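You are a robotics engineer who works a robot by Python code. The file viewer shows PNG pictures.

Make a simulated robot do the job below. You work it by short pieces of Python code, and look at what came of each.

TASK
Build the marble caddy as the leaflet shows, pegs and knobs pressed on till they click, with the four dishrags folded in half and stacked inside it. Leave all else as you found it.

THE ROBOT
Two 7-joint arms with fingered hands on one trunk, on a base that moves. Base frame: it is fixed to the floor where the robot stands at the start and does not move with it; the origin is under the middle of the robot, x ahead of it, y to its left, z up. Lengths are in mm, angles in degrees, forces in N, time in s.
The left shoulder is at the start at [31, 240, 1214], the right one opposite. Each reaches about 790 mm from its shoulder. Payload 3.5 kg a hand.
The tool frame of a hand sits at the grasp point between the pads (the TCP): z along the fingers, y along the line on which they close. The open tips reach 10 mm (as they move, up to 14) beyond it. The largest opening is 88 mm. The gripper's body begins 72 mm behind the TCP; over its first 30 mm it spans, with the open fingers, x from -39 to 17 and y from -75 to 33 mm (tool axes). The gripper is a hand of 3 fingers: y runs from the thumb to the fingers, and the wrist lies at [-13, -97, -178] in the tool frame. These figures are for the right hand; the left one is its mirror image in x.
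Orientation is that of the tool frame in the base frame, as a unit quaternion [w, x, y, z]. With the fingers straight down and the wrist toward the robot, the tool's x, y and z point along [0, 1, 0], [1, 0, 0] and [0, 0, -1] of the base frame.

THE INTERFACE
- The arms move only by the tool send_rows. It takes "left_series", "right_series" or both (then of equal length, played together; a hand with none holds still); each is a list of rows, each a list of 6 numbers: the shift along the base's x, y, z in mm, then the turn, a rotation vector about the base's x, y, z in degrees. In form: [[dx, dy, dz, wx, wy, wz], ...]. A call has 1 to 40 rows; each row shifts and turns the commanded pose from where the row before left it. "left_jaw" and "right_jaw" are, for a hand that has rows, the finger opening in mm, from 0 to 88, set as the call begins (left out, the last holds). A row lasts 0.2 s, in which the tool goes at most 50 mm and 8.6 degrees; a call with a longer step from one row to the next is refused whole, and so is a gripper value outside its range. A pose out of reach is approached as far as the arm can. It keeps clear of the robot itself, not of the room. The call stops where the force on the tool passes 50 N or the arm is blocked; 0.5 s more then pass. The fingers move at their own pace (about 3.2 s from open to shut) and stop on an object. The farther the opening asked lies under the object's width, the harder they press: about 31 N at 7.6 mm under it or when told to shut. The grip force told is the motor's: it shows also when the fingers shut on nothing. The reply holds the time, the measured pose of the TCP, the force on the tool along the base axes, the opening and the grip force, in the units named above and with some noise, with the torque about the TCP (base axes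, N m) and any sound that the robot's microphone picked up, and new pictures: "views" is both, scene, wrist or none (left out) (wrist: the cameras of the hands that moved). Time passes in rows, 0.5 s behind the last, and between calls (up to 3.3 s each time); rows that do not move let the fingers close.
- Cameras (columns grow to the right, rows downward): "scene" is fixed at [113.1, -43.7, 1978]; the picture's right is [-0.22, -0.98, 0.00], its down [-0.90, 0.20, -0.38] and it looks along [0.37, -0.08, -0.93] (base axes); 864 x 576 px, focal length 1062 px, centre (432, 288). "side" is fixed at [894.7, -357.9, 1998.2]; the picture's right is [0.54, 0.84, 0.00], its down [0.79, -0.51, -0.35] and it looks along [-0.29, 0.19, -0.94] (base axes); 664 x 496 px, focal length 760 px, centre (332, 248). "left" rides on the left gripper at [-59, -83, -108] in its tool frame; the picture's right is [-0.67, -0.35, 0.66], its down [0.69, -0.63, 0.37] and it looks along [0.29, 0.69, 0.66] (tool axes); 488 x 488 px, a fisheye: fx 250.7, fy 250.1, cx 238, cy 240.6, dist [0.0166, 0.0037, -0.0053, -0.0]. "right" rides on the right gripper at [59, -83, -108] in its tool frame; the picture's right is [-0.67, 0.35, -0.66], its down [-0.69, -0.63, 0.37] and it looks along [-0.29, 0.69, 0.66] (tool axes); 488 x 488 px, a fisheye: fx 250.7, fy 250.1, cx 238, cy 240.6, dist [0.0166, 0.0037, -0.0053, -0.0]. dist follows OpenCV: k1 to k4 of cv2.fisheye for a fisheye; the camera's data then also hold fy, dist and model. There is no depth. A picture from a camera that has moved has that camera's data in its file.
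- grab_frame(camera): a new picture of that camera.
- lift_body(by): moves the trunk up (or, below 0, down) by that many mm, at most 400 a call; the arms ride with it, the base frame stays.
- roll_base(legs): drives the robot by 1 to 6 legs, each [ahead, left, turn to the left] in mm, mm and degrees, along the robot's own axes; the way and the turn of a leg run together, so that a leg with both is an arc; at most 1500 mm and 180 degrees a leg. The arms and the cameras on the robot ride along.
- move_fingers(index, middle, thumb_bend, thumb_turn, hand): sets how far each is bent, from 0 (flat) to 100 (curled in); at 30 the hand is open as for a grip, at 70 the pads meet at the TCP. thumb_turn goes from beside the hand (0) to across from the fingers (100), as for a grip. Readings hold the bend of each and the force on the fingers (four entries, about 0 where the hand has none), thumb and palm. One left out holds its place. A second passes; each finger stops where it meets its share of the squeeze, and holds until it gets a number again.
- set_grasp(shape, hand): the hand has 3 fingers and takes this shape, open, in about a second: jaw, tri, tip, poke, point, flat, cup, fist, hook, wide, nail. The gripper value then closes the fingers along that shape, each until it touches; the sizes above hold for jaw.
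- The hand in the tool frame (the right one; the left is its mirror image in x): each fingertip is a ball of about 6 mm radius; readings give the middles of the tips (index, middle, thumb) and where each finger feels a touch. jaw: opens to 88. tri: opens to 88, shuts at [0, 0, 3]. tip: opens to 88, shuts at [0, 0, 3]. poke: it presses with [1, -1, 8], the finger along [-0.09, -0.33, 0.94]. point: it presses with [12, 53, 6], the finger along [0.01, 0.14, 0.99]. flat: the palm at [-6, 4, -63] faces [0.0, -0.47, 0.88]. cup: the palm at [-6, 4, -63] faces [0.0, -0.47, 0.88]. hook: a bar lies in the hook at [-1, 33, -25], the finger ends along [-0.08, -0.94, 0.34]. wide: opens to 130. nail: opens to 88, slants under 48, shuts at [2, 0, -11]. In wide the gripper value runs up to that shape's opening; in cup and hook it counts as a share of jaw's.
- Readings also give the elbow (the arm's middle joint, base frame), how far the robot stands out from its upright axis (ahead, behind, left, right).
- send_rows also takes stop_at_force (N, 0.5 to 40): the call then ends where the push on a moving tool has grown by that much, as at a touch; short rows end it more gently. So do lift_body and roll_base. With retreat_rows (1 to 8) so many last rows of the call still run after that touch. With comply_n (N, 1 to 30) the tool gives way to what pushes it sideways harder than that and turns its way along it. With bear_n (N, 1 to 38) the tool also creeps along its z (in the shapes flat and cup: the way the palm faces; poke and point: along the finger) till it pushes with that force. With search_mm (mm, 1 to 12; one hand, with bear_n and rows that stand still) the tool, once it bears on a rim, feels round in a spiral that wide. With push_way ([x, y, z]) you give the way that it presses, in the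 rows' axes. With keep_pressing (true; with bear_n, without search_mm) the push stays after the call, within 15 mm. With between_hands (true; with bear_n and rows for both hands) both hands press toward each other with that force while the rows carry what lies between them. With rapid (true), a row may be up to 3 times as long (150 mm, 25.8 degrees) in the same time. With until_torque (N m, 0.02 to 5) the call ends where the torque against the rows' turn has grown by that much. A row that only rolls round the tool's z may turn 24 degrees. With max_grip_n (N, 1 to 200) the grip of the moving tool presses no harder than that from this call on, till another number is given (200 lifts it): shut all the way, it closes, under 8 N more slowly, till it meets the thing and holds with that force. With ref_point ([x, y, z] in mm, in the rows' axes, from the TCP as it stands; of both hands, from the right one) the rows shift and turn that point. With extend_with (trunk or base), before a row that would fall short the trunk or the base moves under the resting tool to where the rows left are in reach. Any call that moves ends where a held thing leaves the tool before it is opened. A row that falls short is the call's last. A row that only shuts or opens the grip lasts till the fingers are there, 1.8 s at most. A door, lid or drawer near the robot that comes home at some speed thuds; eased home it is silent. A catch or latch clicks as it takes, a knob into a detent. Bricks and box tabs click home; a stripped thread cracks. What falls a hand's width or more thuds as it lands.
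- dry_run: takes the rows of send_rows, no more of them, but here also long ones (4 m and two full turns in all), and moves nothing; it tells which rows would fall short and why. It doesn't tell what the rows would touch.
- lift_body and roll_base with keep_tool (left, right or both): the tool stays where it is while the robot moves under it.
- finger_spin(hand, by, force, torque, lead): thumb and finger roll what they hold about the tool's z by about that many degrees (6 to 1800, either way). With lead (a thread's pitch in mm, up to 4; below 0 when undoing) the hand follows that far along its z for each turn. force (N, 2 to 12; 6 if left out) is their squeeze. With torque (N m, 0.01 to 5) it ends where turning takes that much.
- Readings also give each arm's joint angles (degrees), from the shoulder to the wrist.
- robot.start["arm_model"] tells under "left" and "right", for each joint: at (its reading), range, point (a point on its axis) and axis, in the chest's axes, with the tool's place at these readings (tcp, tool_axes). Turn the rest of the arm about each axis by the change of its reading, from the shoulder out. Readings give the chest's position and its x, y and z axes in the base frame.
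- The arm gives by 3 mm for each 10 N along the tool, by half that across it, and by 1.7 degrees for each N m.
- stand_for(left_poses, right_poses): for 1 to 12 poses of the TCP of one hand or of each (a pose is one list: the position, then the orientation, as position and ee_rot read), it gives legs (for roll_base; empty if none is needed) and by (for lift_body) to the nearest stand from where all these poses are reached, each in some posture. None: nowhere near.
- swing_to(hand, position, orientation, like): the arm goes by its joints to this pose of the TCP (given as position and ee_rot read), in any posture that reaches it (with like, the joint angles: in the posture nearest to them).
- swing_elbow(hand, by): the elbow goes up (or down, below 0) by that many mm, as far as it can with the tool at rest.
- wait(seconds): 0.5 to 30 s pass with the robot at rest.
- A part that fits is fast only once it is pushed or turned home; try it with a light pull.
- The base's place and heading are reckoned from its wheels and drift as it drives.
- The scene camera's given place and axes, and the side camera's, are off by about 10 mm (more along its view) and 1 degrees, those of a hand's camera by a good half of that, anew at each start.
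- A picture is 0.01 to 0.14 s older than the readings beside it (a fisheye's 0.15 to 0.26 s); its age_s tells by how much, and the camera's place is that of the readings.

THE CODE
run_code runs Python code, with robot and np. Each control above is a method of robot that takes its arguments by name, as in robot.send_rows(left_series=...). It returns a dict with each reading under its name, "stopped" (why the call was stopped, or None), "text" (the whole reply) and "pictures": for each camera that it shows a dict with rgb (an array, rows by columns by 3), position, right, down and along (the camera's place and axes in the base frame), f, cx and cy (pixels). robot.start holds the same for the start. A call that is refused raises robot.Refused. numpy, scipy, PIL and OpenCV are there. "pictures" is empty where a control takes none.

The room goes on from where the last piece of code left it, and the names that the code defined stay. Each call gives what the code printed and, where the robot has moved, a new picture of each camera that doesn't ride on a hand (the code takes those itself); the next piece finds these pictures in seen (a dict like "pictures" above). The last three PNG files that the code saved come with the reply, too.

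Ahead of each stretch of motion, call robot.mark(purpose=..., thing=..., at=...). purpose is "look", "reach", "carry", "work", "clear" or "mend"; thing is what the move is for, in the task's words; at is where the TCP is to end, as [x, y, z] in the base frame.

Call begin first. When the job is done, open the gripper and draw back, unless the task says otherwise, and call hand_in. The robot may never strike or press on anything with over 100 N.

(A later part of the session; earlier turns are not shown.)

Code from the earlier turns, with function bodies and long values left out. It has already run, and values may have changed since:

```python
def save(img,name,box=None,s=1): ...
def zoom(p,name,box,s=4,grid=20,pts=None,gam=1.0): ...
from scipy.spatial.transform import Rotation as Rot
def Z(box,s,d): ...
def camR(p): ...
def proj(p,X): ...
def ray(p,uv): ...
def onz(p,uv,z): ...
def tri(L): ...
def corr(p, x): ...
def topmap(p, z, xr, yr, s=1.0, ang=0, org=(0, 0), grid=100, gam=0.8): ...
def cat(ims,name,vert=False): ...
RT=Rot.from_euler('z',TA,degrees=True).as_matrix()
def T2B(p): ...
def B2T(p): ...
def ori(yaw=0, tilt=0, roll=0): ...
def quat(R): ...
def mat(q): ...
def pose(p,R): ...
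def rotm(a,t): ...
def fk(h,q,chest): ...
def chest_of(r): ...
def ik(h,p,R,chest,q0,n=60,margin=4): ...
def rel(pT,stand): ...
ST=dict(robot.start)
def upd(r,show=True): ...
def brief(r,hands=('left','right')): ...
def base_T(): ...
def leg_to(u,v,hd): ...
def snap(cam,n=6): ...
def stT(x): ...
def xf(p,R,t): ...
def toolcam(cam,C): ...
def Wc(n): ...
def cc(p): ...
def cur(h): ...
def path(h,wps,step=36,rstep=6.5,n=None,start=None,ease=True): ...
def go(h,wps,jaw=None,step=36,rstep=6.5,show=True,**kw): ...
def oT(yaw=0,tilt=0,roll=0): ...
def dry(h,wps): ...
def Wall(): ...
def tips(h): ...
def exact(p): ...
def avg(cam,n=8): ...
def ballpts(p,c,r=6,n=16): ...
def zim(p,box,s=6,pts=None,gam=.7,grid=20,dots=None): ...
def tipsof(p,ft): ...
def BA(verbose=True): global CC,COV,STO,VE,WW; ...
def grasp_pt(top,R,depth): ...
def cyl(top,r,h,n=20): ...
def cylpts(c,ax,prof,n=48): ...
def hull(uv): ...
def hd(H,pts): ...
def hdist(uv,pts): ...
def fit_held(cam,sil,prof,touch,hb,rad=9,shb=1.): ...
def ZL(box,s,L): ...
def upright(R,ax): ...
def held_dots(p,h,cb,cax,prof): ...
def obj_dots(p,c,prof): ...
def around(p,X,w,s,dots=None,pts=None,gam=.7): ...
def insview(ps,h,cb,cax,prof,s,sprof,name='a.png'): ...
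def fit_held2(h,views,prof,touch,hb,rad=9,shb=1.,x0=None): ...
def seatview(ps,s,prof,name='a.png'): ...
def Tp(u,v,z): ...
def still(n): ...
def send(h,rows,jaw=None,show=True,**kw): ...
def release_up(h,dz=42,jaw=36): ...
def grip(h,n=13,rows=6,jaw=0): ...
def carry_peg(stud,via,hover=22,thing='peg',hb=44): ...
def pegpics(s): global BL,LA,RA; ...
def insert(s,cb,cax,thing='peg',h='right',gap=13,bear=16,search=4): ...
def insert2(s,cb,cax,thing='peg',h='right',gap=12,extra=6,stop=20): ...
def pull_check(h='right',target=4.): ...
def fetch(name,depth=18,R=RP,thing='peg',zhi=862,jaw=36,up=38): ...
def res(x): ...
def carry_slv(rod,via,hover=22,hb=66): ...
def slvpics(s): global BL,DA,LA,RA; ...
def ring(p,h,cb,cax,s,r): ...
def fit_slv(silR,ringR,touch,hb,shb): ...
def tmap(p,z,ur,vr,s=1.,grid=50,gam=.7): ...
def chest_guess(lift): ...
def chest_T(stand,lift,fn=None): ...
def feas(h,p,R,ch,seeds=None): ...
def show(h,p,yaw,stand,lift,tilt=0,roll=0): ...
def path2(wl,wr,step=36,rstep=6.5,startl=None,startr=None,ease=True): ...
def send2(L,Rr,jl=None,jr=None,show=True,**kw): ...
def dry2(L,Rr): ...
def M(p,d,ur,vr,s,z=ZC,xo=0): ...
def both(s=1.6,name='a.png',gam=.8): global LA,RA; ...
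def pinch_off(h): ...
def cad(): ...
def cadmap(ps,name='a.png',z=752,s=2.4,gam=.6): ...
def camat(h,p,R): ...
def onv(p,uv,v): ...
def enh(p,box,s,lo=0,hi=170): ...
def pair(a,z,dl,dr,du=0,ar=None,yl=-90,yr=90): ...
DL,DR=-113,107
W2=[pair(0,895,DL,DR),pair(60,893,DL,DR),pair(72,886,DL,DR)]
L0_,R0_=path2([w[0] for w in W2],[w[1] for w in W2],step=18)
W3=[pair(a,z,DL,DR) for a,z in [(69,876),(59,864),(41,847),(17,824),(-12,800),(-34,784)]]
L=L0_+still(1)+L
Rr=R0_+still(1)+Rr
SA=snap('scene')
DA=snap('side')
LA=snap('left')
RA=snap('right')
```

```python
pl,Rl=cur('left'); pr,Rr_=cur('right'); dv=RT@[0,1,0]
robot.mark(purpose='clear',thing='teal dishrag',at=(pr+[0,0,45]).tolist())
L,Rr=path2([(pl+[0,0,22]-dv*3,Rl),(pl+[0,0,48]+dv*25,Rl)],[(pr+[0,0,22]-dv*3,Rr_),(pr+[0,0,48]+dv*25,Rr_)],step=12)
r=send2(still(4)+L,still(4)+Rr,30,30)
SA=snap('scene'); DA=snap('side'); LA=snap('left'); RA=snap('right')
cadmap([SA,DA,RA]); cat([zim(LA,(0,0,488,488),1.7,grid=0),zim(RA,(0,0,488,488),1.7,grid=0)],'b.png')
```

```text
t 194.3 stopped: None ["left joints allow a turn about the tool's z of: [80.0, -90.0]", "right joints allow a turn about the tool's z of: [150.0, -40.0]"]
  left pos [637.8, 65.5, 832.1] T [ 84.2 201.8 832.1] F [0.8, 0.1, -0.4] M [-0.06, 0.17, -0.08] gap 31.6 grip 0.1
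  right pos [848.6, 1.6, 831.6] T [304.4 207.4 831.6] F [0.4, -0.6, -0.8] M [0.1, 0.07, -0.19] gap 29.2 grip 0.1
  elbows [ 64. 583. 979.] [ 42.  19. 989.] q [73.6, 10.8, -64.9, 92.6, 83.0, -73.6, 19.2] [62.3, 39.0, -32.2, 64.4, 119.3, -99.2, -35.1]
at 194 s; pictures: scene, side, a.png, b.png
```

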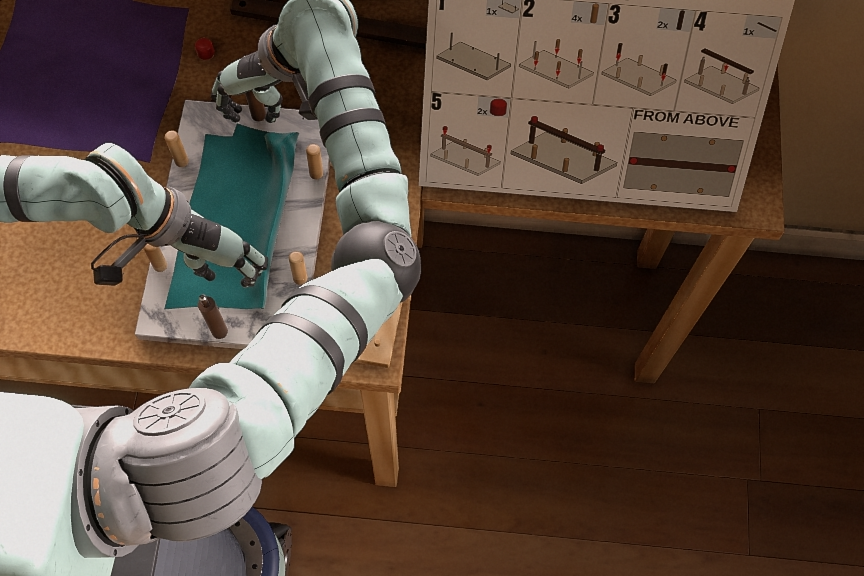

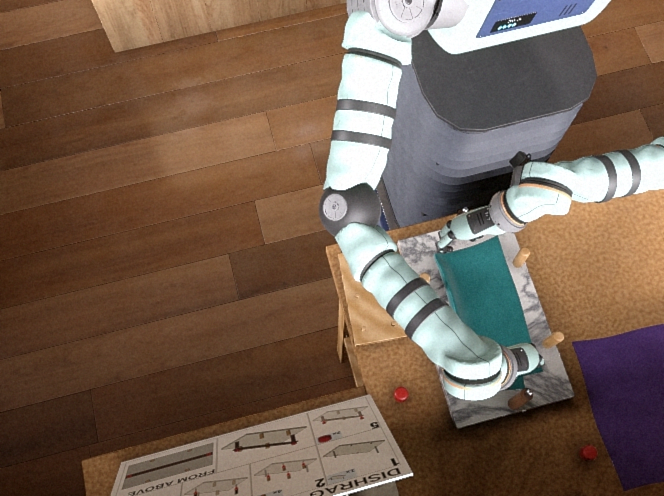

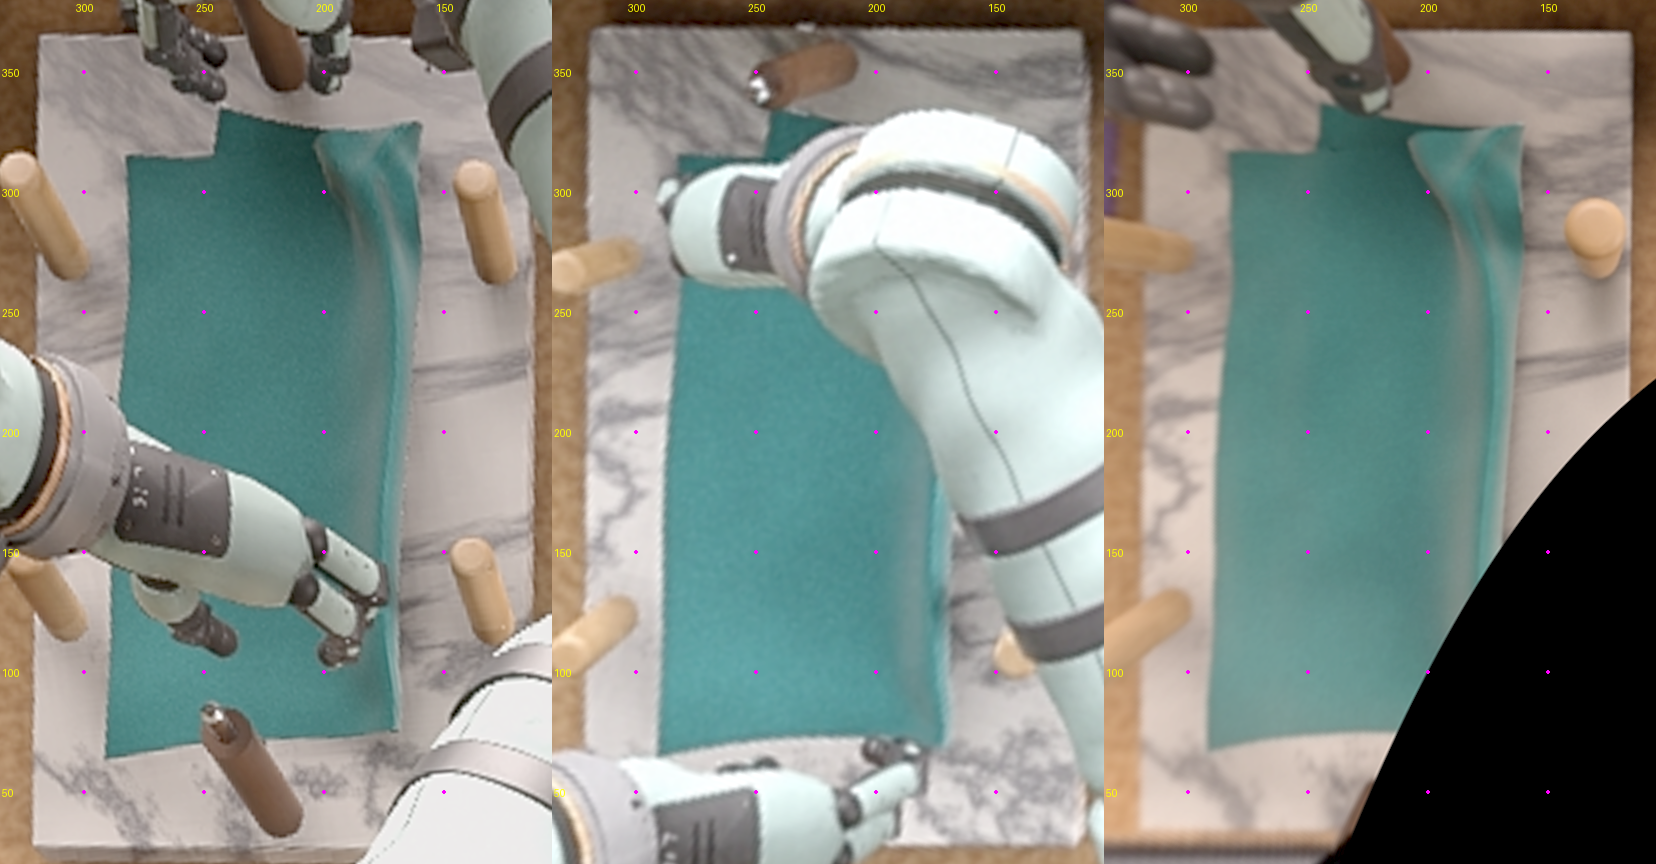

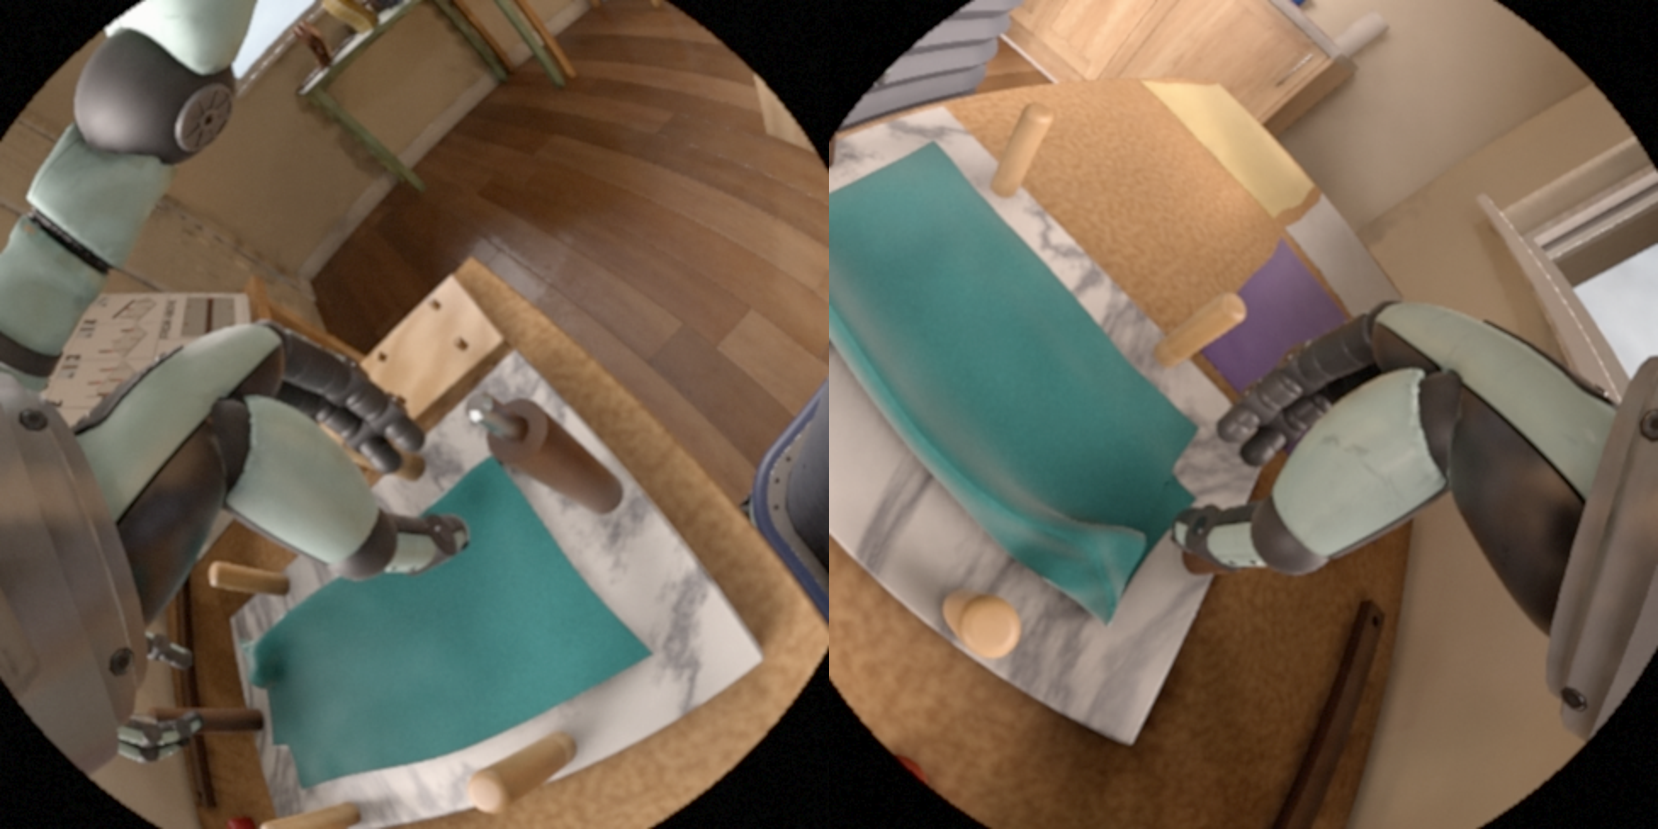

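```python
pl=Tp(75,266,766); pr=Tp(289,271,766); RLz=oT(-90); RRz=oT(0)
robot.mark(purpose='mend',thing='teal dishrag',at=pr.tolist())
L,Rr=path2([(Tp(80,245,835),RLz),(pl+[0,0,45],RLz),(pl,RLz)],[(Tp(292,235,850),oT(45)),(pr+[0,0,62],oT(5)),(pr+[0,0,35],RRz),(pr,RRz)],step=16)
print(len(L),dry2(L,Rr))
W=[((Tp(75,260,980),RLz),(Tp(276,265,1003),RRz)),((Tp(75,155,860),RLz),(Tp(276,160,880),RRz))]
def dry_p(W):
    rows={}
    for k,h in enumerate(('left','right')):
        p,R=cur(h); rr=[]
        for w in W:
            q,S=w[k]; rr.append(np.r_[q-p,np.degrees(Rot.from_matrix(S@R.T).as_rotvec())].tolist()); p,R=q,S
        rows[h+'_series']=rr
    return robot.dry_run(**rows)['text'].split('\n')[:2]
print(dry_p([((pl+[0,0,60],RLz),(pr+[0,0,60],RRz)),((pl,RLz),(pr,RRz)),W[1],W[0],W[1]]))
```

```text
21 ['every row is in reach', 'left fingertips at the last pose, as now bent (base frame): [[638.0, 111.0, 763.0], [651.0, 107.0, 763.0], [656.0, 151.0, 764.0]]']
['every row is in reach', 'left fingertips at the last pose, as now bent (base frame): [[603.0, 6.0, 857.0], [616.0, 2.0, 857.0], [621.0, 45.0, 858.0]]']
at 194 s; pictures: scene, side
```

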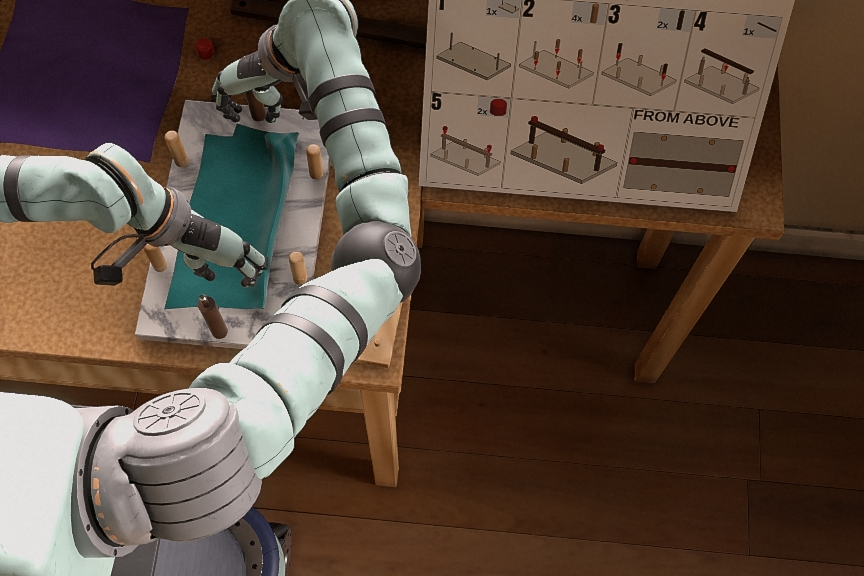

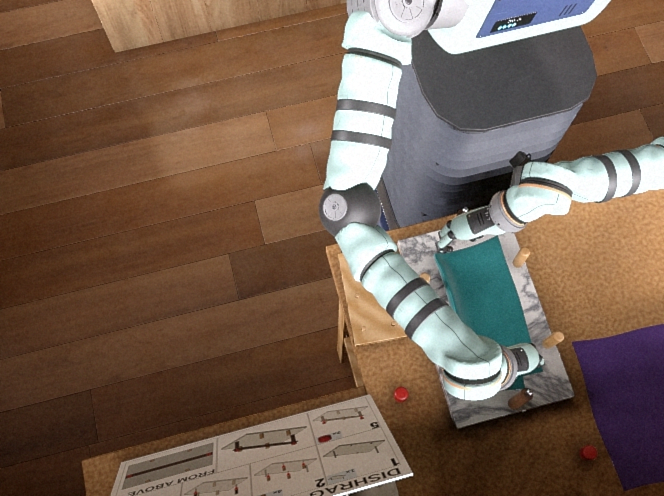

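```python
RLz=oT(-86); pl=Tp(74,266,766)
L,Rr=path2([(Tp(80,248,838),RLz),(pl+[0,0,48],RLz),(pl,RLz)],[(Tp(292,235,850),oT(45)),(pr+[0,0,62],oT(5)),(pr+[0,0,35],RRz),(pr,RRz)],step=16,rstep=7)
r=send2(L,Rr,26,26); print(pl-cur('left')[0],pr-cur('right')[0])
r=send2(still(6),still(6),bear_n=3)
LA=snap('left',4); RA=snap('right',4)
cat([zim(LA,(130,150,430,450),2.8,grid=0),zim(RA,(60,150,360,450),2.8,grid=0)],'a.png')
```

```text
t 198.6 stopped: None ["left joints allow a turn about the tool's z of: [30.0, -90.0]", "right joints allow a turn about the tool's z of: [70.0, -130.0]"]
  left pos [648.1, 130.2, 766.1] T [ 73.6 266.5 766.1] F [0.1, 2.0, 0.0] M [-0.3, -0.06, 0.04] gap 22.8 grip 0.0
  right pos [853.9, 67.3, 765.7] T [288.8 271.4 765.7] F [1.0, -2.8, -0.1] M [0.33, 0.14, -0.13] gap 26.5 grip 0.0
  elbows [ 38. 649. 936.] [  9.  36. 927.] q [62.1, 20.4, -68.5, 101.9, 72.4, -68.4, 19.8] [51.9, 32.9, -46.2, 93.7, 48.5, -91.2, 84.0]
[ 0.18 -0.59 -0.1 ] [ 0.08 -0.45  0.3 ]
t 200.3 stopped: None ["left joints allow a turn about the tool's z of: [30.0, -90.0]", "right joints allow a turn about the tool's z of: [70.0, -120.0]"]
  left pos [647.4, 130.3, 761.8] T [ 72.9 266.4 761.8] F [0.0, -0.5, 5.6] M [-0.33, 0.12, -0.14] gap 27.2 grip 0.0
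  right pos [853.6, 67.3, 760.6] T [288.5 271.3 760.6] F [0.6, -1.9, 3.4] M [-0.04, 0.31, 0.08] gap 26.5 grip 0.1
  elbows [ 36. 649. 934.] [  7.  37. 926.] q [61.6, 20.2, -68.7, 101.3, 71.9, -67.7, 19.1] [51.6, 32.7, -46.5, 92.9, 47.5, -89.9, 83.6]
at 200 s; pictures: scene, side, a.png
```

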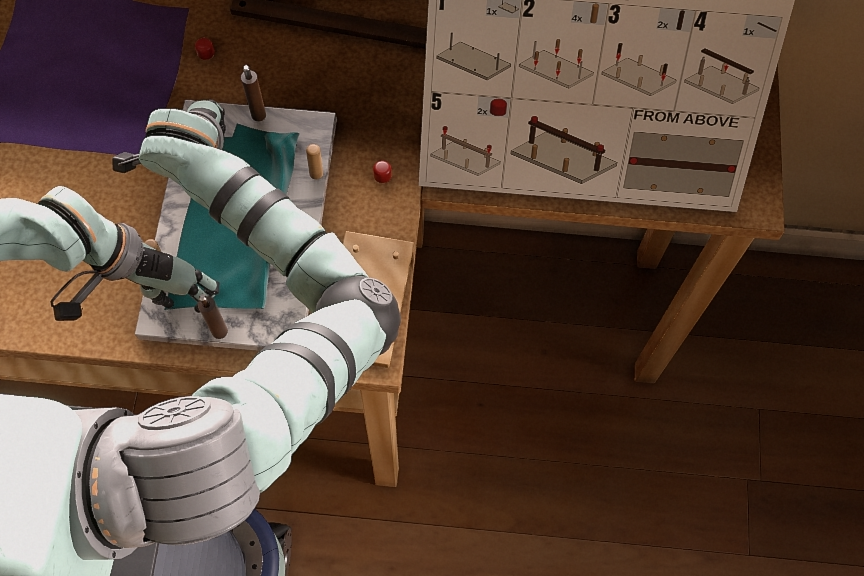

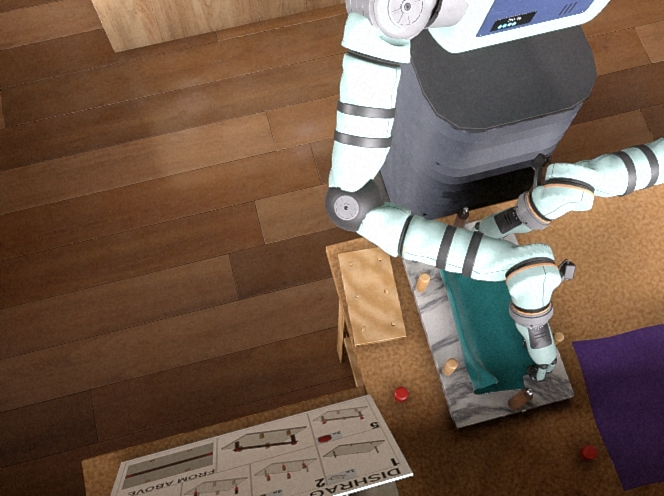

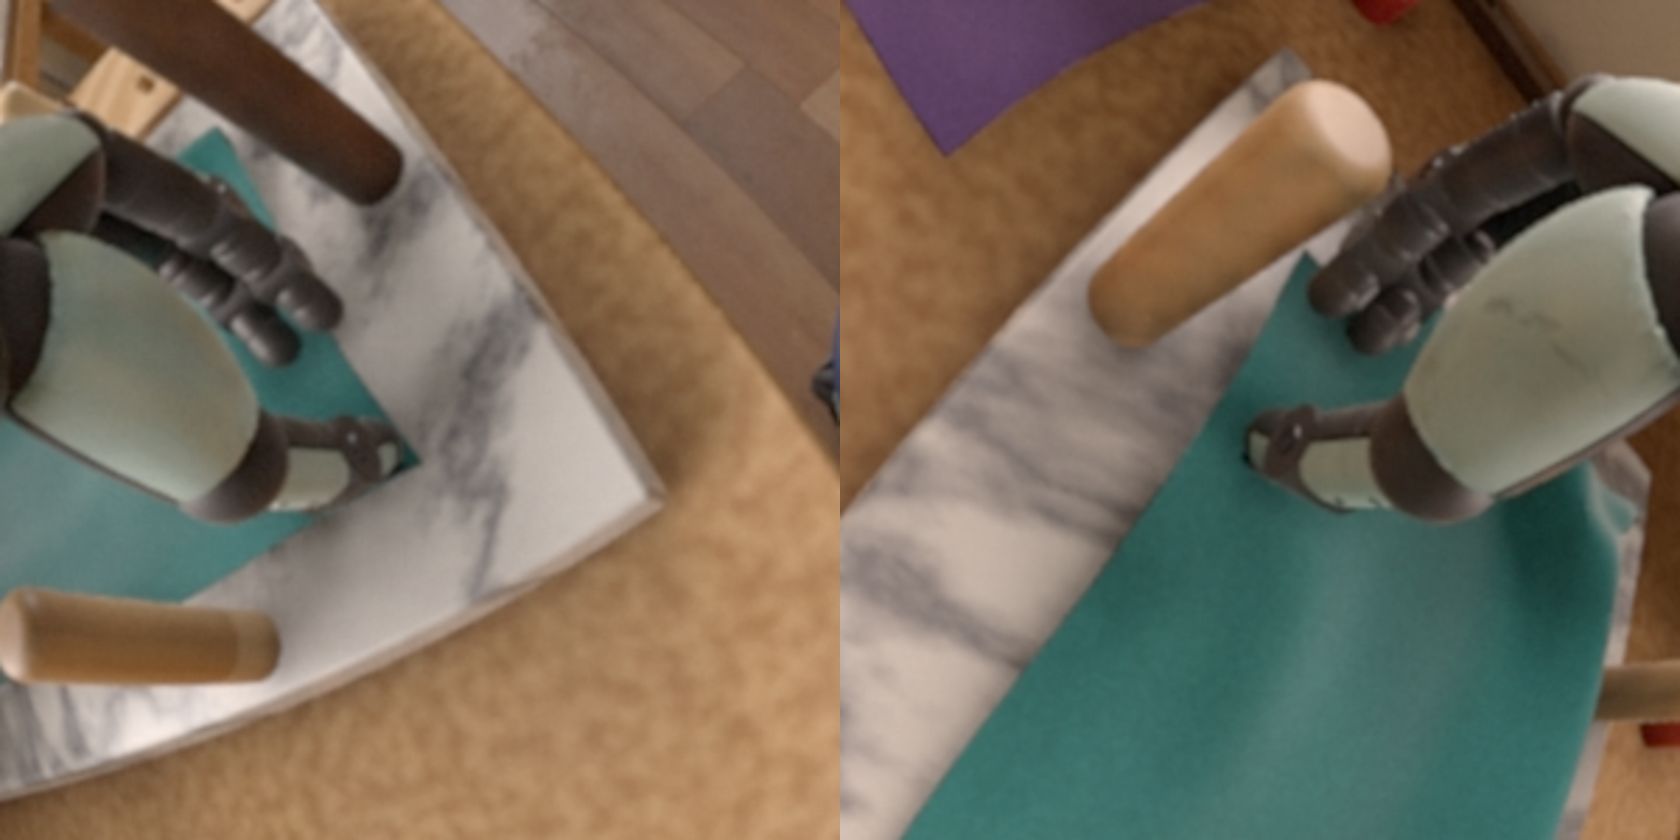

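```python
du=RT@[1,0,0]; dv=RT@[0,1,0]
rowsL=[np.r_[-2.*dv,0,0,0].tolist()]*5+still(2); rowsR=[np.r_[-2.4*du,0,0,0].tolist()]*5+still(2)
r=send2(rowsL,rowsR,0,0,bear_n=3,max_grip_n=15); print(ST['left_fingertips'],ST['right_fingertips'])
pl=cur('left')[0]; pr=cur('right')[0]
L,Rr=path2([(pl+[0,0,15]+du*3,RLz),(pl+[0,0,45]-dv*12+du*6,RLz)],[(pr+[0,0,15],RRz),(pr+[0,0,45]-dv*12+du*3,RRz)],step=12)
r=send2(L,Rr)
both(1.8)
```

```text
t 202.2 stopped: None ["left joints allow a turn about the tool's z of: [20.0, -90.0]", "right joints allow a turn about the tool's z of: [50.0, -130.0]"]
  left pos [644.7, 121.0, 762.8] T [ 73.3 256.7 762.8] F [-1.5, 0.9, 3.2] M [-0.4, -0.17, 0.03] gap 0.0 grip 14.9
  right pos [842.0, 71.7, 760.9] T [276.1 271.8 760.9] F [0.6, -0.3, 4.4] M [0.03, 0.09, -0.15] gap 0.0 grip 15.4
  elbows [ 37. 640. 935.] [  1.  33. 922.] q [62.3, 18.5, -68.8, 99.7, 71.9, -67.8, 19.4] [50.1, 33.2, -46.3, 96.0, 47.6, -92.0, 85.3]
[[-5.4, -1.9, 1.1], [9.4, 2.3, 4.7], [0.0, -5.5, 4.0]] [[5.2, 1.0, 3.0], [-11.1, 0.0, 2.5], [-1.3, -10.5, 3.2]]
t 204.0 stopped: None ["left joints allow a turn about the tool's z of: [20.0, -90.0]", "right joints allow a turn about the tool's z of: [40.0, -150.0]"]
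  left pos [646.8, 107.2, 806.4] T [ 79.6 244.3 806.4] F [0.1, 1.1, -1.2] M [-0.24, -0.06, -0.1] gap 0.0 grip 14.5
  right pos [841.2, 59.0, 804.4] T [279.3 259.5 804.4] F [0.1, -1.0, -1.3] M [0.09, 0.1, -0.22] gap 0.0 grip 15.3
  elbows [ 55. 628. 961.] [  8.  21. 936.] q [68.1, 17.8, -66.8, 101.1, 77.0, -72.0, 24.0] [51.9, 35.8, -42.4, 100.8, 54.6, -99.1, 86.1]
at 204 s; pictures: scene, side, a.png
```

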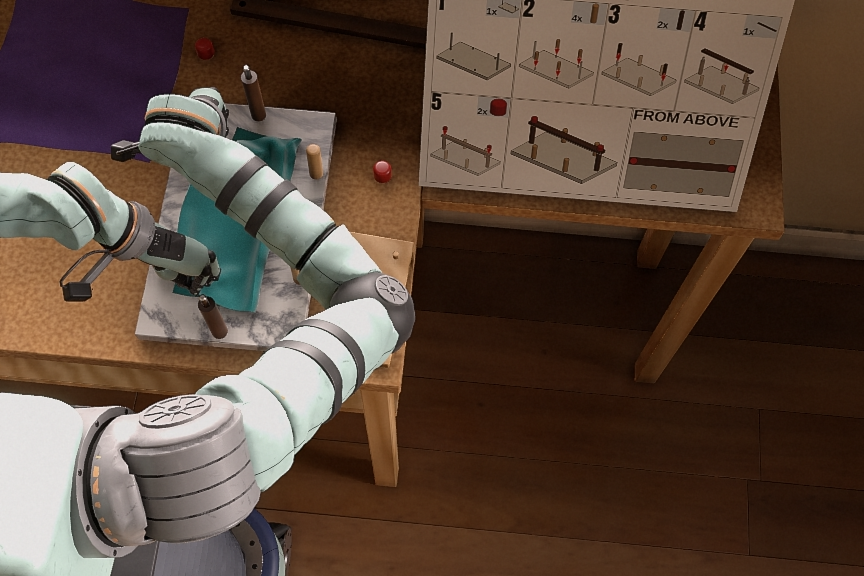

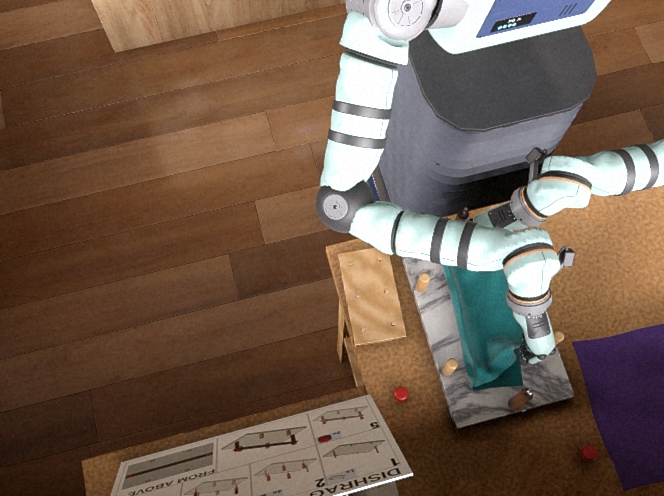

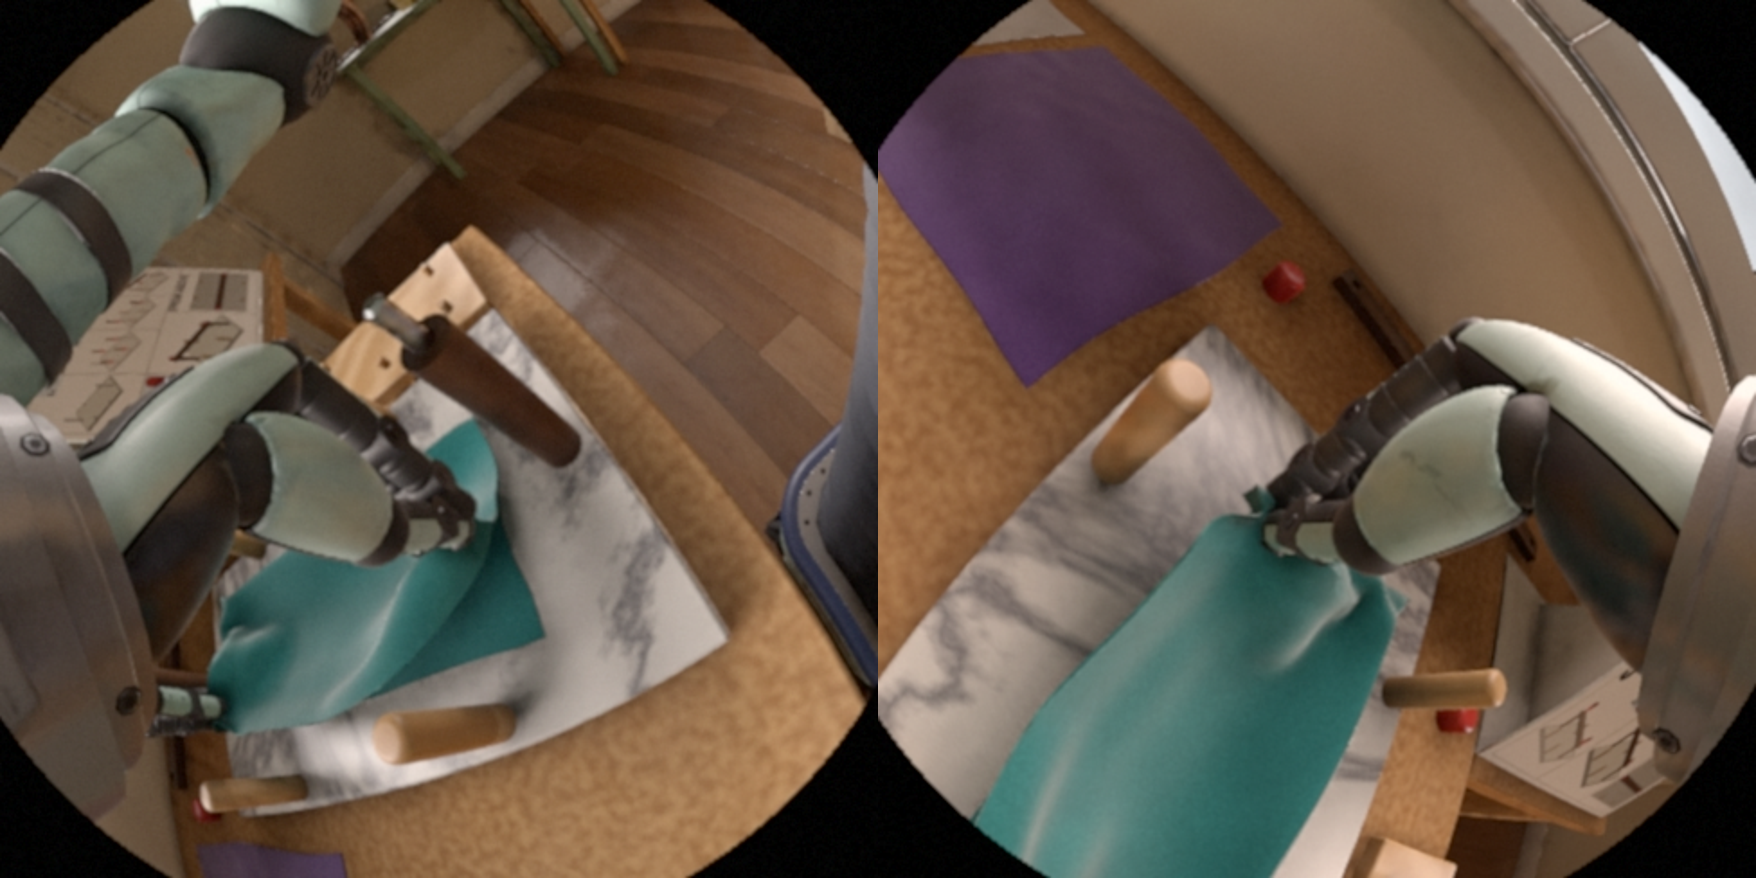

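```python
S0=snap('scene',4); D0=snap('side',4)
cat([zim(S0,(0,0,864,576),1.3,grid=0),zim(D0,(0,0,664,496),1.5,grid=0)],'a.png',vert=True)
both(1.5,'b.png')
cadmap([S0,D0],'c.png')
for h in ('left','right'): print(h,B2T(cur(h)[0]).round(1),ST[h+'_finger_gap'],ST[h+'_joint angles'])
print(cad(), base_T())
```

```text
left [ 79.6 244.3 806.4] 0.0 [68.1, 17.8, -66.8, 101.1, 77.0, -72.0, 24.0]
right [279.3 259.5 804.4] 0.0 [51.9, 35.8, -42.4, 100.8, 54.6, -99.1, 86.1]
(array([197.26, 218.75]), np.float64(-0.3561838351446155)) (np.float64(-285.5375415640205), np.float64(383.11944920295446), 0.10000000000000142)
at 204 s; pictures: a.png, b.png, c.png
```

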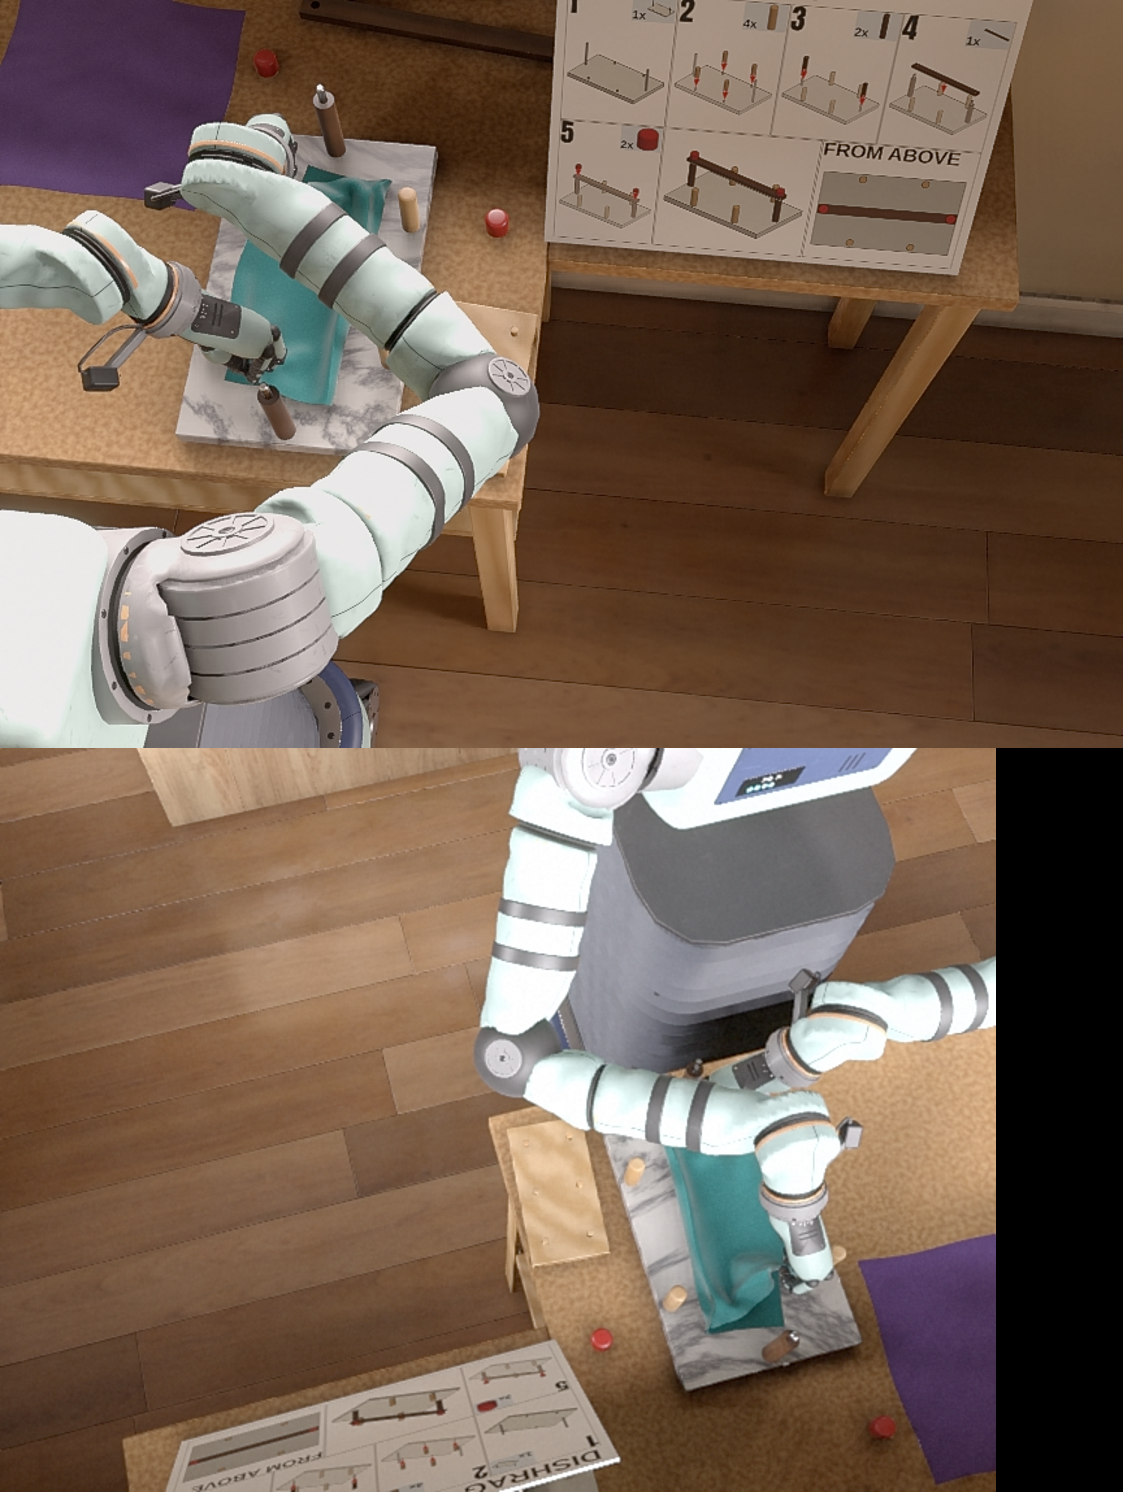

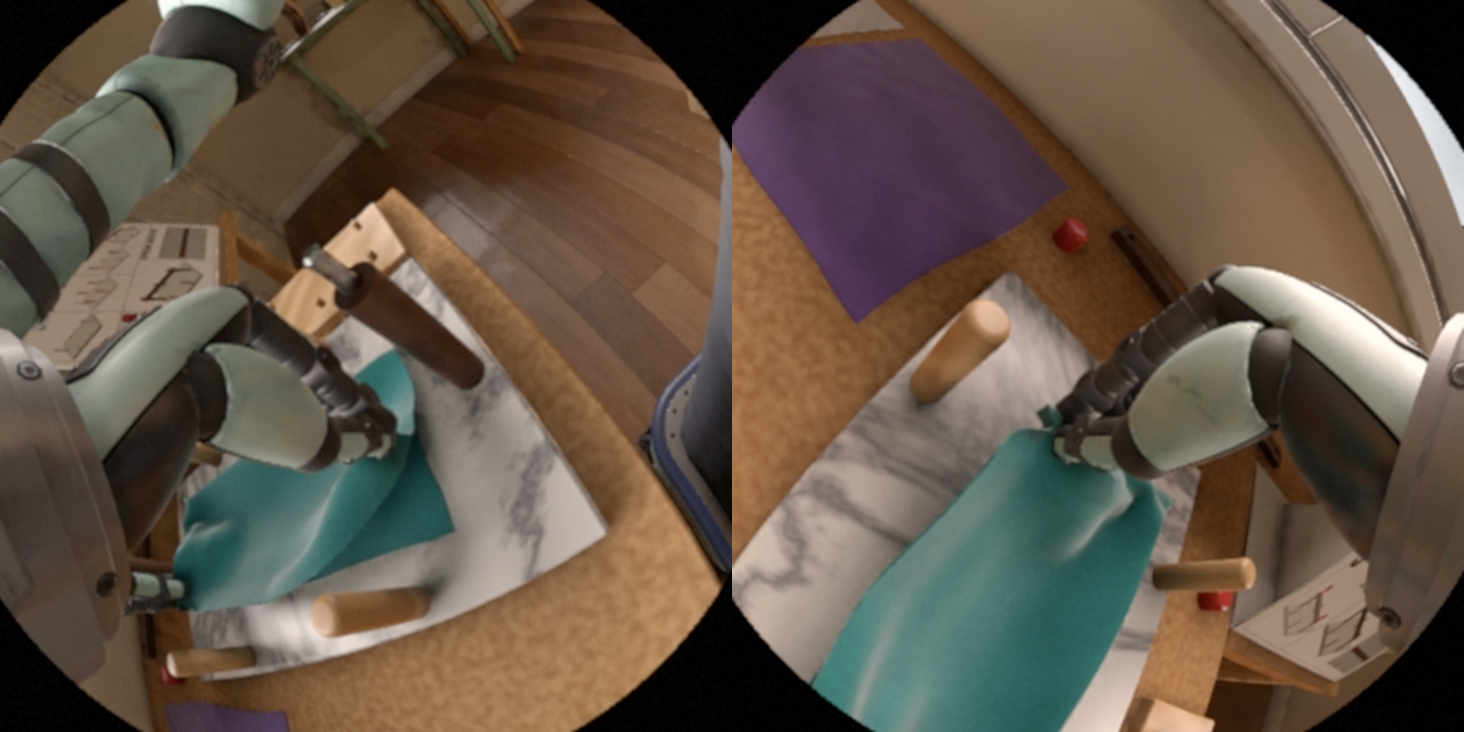

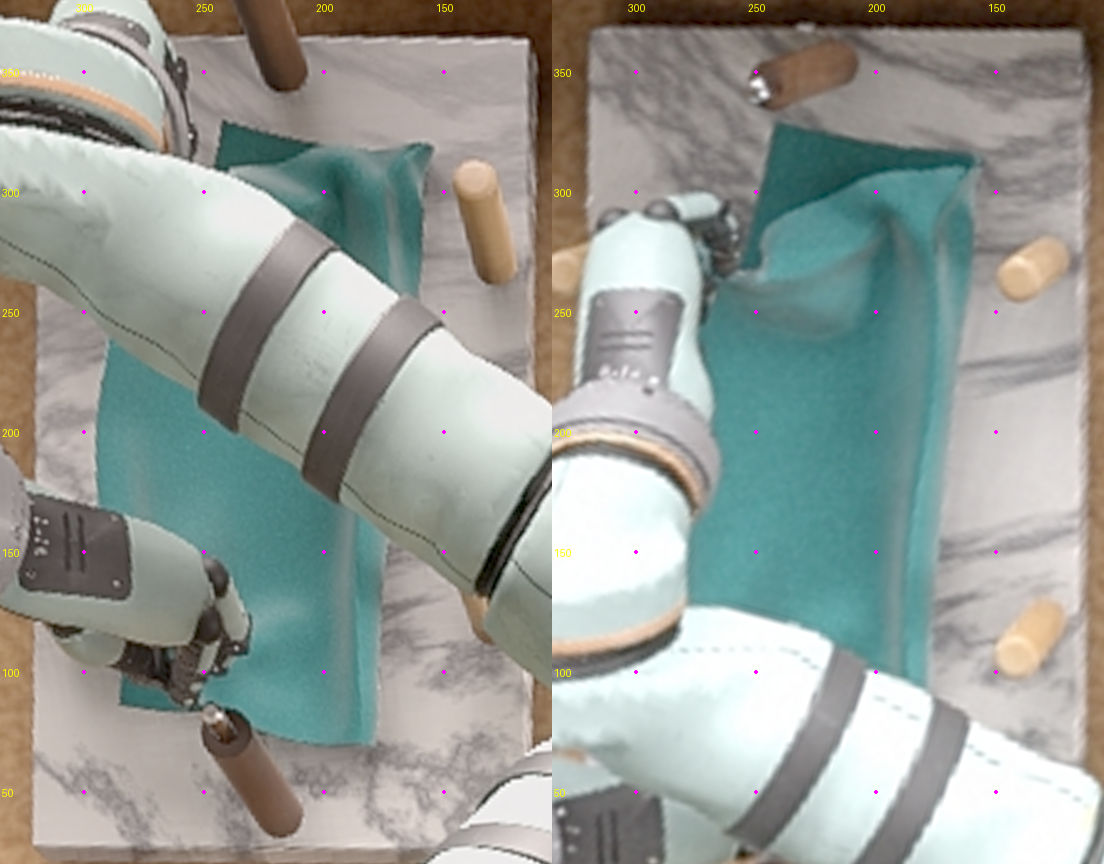

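```python
def PA(u,a,z):
    c,ang=cad(); e=np.array([np.cos(np.radians(ang)),np.sin(np.radians(ang))]); n=np.array([-e[1],e[0]])
    return Tp(*(c+e*(u-c[0])+n*a),z)
RLz=cur('left')[1]; RRz=cur('right')[1]
print(np.round([B2T(Tp(0,0,0)+RLz[:,i]*100)-[0,0,0] for i in range(3)]))
RLz=oT(-86); RRz=oT(0)
wl=[(PA(84,5,850),RLz),(PA(82,-35,890),RLz),(PA(78,-20,945),RLz),(PA(76,60,985),RLz)]
wr=[(PA(281,10,855),RRz),(PA(279,-35,905),RRz),(PA(276,-20,965),RRz),(PA(275,64,1008),RRz)]
L,Rr=path2(wl,wr,step=24)
print(len(L),dry2(L,Rr))
robot.mark(purpose='mend',thing='teal dishrag',at=wl[-1][0].round().tolist())
r=send2(L,Rr)
S0=snap('scene',3); D0=snap('side',3)
cat([zim(S0,(0,0,500,400),1.6,grid=0),zim(D0,(250,130,664,496),1.75,grid=0)],'a.png')
both(1.5,'b.png')
```

```text
[[ 100.    7.    0.]
 [   7. -100.    0.]
 [   0.    0. -100.]]
15 ['every row is in reach', 'left fingertips at the last pose, as now bent (base frame): [[651.0, 145.0, 982.0], [661.0, 139.0, 980.0], [657.0, 146.0, 981.0]]']
t 207.5 stopped: None ["left joints allow a turn about the tool's z of: [30.0, -110.0]", "right joints allow a turn about the tool's z of: [90.0, -130.0]"]
  left pos [654.6, 142.2, 984.3] T [ 76.  279.9 984.3] F [0.4, 0.9, -1.0] M [-0.16, 0.0, -0.11] gap 0.0 grip 15.1
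  right pos [844.6, 81.2, 1007.8] T [ 275.6  281.7 1007.8] F [0.2, 0.6, 0.8] M [-0.05, 0.26, -0.37] gap 0.0 grip 14.8
  elbows [  95.  651. 1076.] [  73.   30. 1066.] q [86.8, 28.4, -54.6, 113.5, 103.2, -85.5, 38.3] [78.2, 42.5, -40.6, 105.7, 92.1, -126.4, 106.5]
at 209 s; pictures: scene, side, a.png, b.png
```

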